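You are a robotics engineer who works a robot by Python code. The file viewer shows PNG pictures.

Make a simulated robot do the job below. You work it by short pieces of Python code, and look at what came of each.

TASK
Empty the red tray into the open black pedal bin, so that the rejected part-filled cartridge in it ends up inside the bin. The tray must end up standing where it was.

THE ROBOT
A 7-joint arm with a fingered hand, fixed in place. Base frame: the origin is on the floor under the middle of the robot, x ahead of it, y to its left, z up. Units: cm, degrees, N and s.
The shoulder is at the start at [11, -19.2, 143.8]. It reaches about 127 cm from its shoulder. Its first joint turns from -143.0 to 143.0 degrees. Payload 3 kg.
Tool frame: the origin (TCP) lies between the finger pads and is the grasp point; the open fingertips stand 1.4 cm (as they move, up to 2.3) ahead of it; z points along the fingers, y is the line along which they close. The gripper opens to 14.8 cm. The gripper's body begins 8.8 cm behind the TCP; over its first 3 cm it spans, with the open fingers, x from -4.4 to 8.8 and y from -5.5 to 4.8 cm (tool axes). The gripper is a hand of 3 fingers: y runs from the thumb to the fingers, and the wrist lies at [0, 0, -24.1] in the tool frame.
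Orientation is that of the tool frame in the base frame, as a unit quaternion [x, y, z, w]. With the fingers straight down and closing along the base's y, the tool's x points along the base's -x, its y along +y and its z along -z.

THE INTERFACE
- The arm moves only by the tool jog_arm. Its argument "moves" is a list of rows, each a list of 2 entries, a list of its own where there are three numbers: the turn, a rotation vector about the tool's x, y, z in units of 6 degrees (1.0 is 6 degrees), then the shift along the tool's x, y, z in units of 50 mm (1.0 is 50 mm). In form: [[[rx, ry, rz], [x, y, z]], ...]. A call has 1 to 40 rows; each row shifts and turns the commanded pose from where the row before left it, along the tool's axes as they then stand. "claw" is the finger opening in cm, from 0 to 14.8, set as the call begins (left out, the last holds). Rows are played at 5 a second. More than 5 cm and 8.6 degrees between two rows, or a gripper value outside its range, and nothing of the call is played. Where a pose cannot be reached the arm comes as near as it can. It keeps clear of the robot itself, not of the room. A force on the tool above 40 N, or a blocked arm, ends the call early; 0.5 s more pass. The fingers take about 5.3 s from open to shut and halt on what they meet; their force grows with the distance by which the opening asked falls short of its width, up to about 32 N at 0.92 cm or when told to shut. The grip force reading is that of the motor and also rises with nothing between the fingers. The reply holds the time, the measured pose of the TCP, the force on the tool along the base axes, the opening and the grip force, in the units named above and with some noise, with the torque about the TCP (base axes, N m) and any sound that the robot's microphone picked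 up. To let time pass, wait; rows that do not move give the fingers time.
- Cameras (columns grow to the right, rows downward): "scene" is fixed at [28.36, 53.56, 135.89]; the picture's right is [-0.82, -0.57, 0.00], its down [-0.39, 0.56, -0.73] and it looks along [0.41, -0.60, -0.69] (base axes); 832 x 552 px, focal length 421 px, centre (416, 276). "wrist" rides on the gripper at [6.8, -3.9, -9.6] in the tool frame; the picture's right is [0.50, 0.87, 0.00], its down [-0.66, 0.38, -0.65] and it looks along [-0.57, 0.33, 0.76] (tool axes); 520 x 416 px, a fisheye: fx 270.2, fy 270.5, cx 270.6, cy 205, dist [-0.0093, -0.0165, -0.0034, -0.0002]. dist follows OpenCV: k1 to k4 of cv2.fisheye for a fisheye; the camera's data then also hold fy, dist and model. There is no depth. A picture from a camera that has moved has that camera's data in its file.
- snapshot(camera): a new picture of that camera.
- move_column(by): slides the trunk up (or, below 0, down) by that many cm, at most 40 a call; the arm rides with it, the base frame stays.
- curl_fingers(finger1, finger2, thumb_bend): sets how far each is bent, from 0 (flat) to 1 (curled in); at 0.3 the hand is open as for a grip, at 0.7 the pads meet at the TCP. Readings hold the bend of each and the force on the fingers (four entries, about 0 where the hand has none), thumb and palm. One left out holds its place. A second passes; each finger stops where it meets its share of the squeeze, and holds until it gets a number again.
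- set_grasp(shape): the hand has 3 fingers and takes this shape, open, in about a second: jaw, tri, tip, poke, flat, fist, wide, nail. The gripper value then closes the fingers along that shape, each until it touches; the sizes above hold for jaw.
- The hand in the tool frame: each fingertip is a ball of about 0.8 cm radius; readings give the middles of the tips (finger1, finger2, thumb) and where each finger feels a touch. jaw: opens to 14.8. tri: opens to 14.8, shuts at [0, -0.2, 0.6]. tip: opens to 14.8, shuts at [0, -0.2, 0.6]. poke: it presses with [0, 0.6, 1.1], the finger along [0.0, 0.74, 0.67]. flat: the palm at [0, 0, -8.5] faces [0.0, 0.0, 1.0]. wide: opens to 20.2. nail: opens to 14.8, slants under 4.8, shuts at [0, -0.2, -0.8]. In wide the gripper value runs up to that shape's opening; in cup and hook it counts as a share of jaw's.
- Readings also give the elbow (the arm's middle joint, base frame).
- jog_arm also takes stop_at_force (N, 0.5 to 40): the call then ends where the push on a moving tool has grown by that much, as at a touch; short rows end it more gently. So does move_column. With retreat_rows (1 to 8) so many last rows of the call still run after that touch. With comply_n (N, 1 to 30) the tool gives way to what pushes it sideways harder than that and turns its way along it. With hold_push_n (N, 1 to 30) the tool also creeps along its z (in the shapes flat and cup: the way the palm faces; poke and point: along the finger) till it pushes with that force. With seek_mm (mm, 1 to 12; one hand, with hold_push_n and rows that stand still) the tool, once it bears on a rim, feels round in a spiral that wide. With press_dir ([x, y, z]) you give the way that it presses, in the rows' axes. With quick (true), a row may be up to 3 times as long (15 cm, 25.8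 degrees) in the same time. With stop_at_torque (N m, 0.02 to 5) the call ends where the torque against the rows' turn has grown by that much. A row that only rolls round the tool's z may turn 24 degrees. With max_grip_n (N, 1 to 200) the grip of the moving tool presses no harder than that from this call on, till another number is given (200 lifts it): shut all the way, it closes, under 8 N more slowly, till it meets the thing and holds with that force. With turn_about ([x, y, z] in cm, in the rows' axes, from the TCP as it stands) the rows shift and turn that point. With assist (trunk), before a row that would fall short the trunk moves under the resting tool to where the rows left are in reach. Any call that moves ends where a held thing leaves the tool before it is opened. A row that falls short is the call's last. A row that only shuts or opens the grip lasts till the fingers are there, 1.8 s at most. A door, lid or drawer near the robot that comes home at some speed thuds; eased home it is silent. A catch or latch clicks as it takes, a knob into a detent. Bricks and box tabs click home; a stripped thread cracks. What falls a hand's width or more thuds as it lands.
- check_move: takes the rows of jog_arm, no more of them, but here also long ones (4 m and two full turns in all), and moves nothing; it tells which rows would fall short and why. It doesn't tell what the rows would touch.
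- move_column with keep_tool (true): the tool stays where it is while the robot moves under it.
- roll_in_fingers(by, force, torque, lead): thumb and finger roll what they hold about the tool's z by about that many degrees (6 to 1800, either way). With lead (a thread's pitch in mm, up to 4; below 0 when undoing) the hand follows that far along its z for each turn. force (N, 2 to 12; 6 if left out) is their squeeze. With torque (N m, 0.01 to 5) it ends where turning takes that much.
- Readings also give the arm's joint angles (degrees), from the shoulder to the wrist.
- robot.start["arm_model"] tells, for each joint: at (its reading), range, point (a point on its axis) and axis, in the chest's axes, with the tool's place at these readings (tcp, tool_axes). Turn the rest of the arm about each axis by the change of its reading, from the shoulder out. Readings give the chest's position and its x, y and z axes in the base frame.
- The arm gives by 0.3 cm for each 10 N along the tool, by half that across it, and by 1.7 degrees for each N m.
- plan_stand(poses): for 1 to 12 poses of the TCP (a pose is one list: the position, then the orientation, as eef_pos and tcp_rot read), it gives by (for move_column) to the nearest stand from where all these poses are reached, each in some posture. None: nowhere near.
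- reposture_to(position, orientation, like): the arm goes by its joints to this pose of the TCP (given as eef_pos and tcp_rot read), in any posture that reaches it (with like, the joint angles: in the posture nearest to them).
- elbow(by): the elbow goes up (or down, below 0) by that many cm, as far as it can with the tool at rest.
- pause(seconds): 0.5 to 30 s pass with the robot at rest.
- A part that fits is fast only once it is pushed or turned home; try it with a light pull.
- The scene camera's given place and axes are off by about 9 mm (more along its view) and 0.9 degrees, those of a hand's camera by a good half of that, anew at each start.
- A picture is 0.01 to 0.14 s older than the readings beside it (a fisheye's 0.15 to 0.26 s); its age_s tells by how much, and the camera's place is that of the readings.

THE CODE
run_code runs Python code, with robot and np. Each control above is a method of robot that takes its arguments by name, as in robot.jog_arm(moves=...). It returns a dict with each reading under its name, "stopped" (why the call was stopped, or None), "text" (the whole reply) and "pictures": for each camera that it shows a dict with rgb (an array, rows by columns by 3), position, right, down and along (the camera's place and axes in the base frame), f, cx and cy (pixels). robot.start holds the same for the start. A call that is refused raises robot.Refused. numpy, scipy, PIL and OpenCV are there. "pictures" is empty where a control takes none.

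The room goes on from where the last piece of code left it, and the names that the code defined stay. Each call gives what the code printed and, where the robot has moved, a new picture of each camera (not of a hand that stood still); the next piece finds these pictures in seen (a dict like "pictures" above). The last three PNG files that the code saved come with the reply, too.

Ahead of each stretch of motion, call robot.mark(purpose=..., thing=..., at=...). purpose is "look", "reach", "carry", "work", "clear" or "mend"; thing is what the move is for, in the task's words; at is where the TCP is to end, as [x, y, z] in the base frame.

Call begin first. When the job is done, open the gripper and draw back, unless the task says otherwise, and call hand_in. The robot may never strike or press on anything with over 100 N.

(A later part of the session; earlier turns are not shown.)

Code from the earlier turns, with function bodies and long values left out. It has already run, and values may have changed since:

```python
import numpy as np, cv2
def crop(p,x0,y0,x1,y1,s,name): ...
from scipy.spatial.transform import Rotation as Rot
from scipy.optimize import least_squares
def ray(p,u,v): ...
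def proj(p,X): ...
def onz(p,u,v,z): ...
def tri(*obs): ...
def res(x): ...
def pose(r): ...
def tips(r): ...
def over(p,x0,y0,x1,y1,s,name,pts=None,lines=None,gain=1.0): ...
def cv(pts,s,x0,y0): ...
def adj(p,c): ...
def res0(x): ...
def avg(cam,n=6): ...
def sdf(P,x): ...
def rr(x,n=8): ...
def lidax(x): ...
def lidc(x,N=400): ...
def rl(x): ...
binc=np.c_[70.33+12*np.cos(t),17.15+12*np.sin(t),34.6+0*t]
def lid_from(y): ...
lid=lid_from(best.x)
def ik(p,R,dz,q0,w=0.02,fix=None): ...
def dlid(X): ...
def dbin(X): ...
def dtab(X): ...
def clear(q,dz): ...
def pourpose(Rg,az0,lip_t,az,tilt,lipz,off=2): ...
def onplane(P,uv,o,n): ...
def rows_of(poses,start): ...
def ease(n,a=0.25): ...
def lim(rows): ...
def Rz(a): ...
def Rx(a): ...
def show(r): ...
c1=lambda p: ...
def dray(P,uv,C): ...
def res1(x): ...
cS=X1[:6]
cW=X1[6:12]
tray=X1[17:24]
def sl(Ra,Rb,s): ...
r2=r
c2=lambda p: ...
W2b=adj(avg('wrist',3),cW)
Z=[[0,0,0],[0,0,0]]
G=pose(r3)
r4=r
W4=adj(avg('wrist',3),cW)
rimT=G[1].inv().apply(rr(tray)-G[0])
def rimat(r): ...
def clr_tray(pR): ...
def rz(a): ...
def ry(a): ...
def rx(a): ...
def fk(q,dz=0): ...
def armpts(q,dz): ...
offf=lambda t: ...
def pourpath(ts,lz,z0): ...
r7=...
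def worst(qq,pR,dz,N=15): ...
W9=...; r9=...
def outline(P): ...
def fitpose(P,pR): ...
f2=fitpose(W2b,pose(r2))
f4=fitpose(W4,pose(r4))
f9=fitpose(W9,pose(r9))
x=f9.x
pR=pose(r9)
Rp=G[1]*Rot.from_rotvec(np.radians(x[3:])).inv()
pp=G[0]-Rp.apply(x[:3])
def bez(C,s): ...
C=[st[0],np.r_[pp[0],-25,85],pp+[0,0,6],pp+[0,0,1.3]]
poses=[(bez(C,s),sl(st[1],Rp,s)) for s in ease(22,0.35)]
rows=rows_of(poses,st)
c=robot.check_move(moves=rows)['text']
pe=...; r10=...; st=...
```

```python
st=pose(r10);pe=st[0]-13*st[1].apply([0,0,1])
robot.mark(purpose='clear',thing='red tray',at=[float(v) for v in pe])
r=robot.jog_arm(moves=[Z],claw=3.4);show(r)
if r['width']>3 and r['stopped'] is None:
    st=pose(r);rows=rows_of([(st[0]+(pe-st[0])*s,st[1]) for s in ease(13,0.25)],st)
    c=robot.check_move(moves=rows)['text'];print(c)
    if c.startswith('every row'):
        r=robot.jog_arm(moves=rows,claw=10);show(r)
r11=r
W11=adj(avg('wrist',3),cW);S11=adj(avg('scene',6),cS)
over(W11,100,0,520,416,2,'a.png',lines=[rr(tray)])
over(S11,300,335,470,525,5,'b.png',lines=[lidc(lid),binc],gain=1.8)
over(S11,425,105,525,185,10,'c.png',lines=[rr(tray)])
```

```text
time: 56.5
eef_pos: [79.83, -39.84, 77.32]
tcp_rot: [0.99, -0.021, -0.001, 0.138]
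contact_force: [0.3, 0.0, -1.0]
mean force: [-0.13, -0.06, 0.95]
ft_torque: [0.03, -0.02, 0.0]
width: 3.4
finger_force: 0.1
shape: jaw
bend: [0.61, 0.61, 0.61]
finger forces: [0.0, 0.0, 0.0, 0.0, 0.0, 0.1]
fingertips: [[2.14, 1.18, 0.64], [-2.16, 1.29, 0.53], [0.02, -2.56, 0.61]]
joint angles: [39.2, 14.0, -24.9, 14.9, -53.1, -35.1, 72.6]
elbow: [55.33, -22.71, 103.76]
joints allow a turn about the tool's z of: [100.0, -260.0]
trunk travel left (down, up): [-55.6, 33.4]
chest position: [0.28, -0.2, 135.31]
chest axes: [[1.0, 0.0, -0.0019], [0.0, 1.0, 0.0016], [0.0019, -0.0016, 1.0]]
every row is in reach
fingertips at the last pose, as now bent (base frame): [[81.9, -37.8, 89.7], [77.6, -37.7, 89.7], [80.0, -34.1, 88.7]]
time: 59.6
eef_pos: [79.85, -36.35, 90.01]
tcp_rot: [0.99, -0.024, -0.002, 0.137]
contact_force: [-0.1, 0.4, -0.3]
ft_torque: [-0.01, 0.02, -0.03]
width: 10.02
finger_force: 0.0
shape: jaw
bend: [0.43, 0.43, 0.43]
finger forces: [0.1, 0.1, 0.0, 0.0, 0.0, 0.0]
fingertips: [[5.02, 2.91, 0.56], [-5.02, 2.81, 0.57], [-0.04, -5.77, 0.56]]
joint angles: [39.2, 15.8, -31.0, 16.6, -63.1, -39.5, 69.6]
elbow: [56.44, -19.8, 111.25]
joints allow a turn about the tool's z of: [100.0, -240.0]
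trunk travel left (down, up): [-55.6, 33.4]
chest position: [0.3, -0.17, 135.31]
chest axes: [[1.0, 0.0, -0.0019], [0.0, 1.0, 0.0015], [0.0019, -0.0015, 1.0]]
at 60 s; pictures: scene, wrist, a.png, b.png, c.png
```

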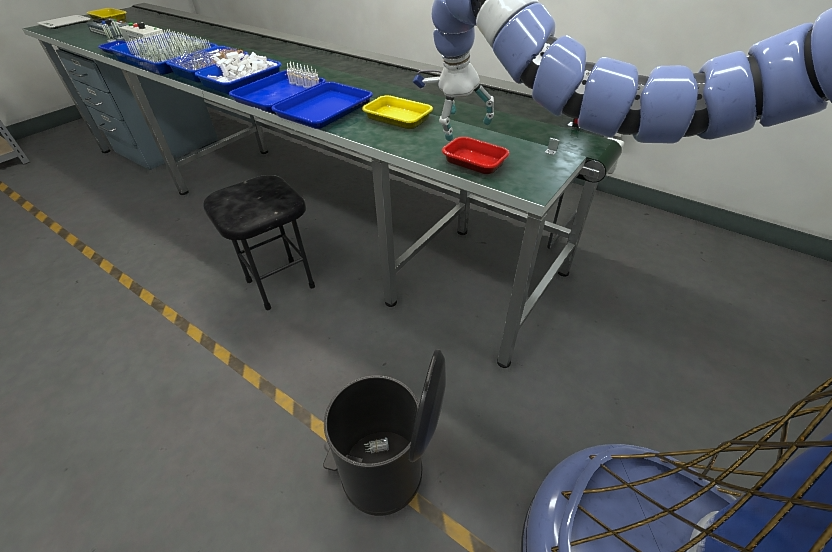

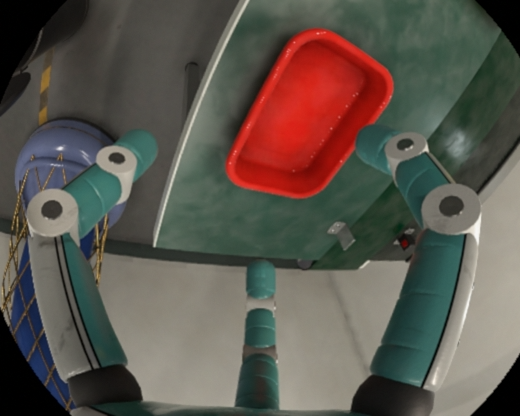

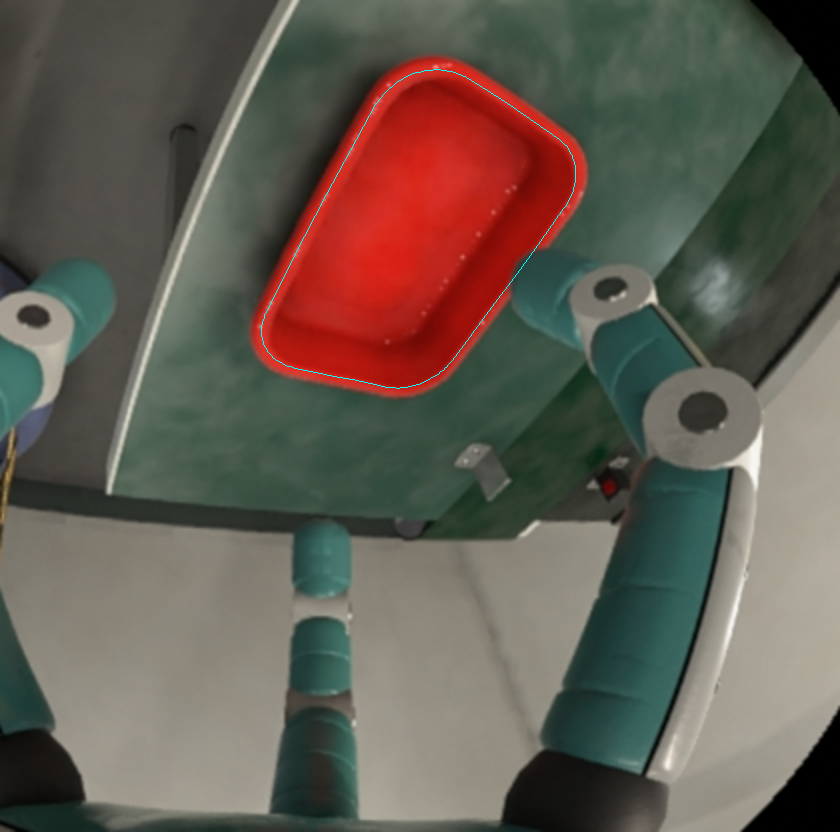

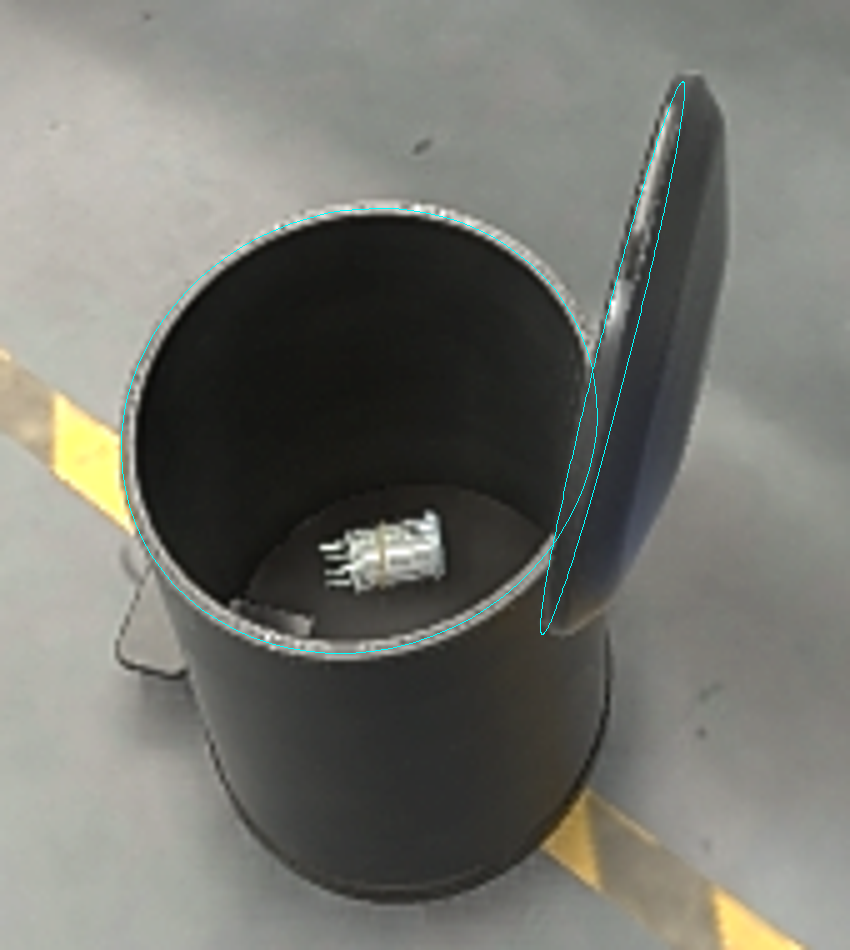

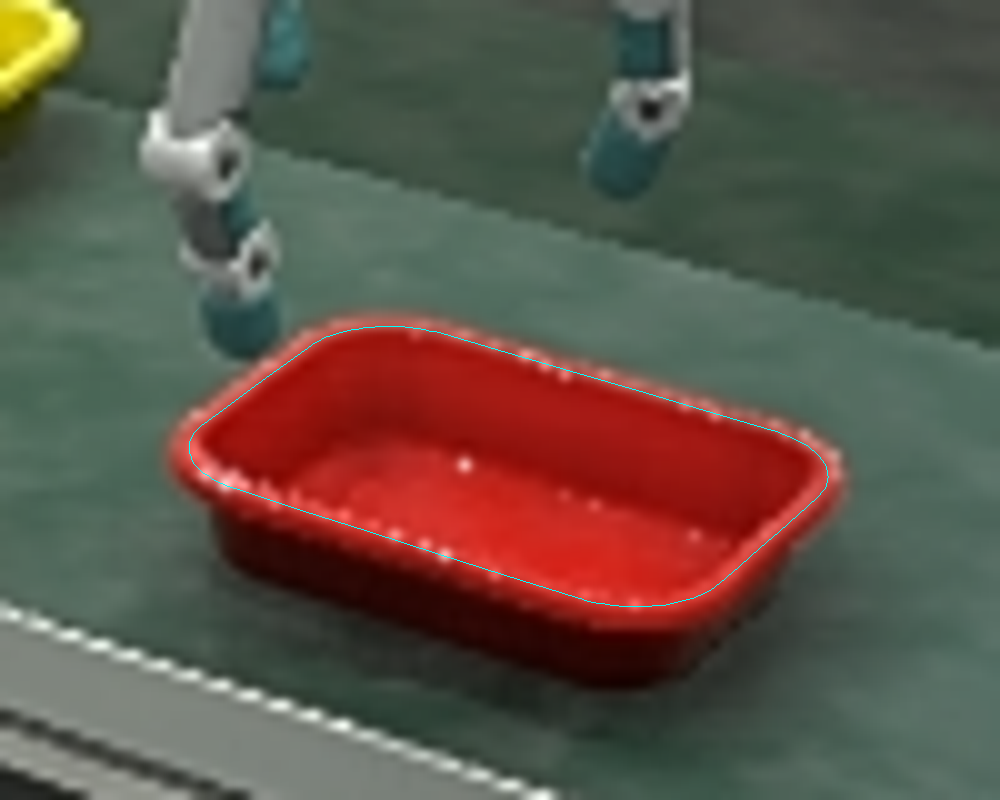

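Request:
hand_in()

```text
Handed in.
```

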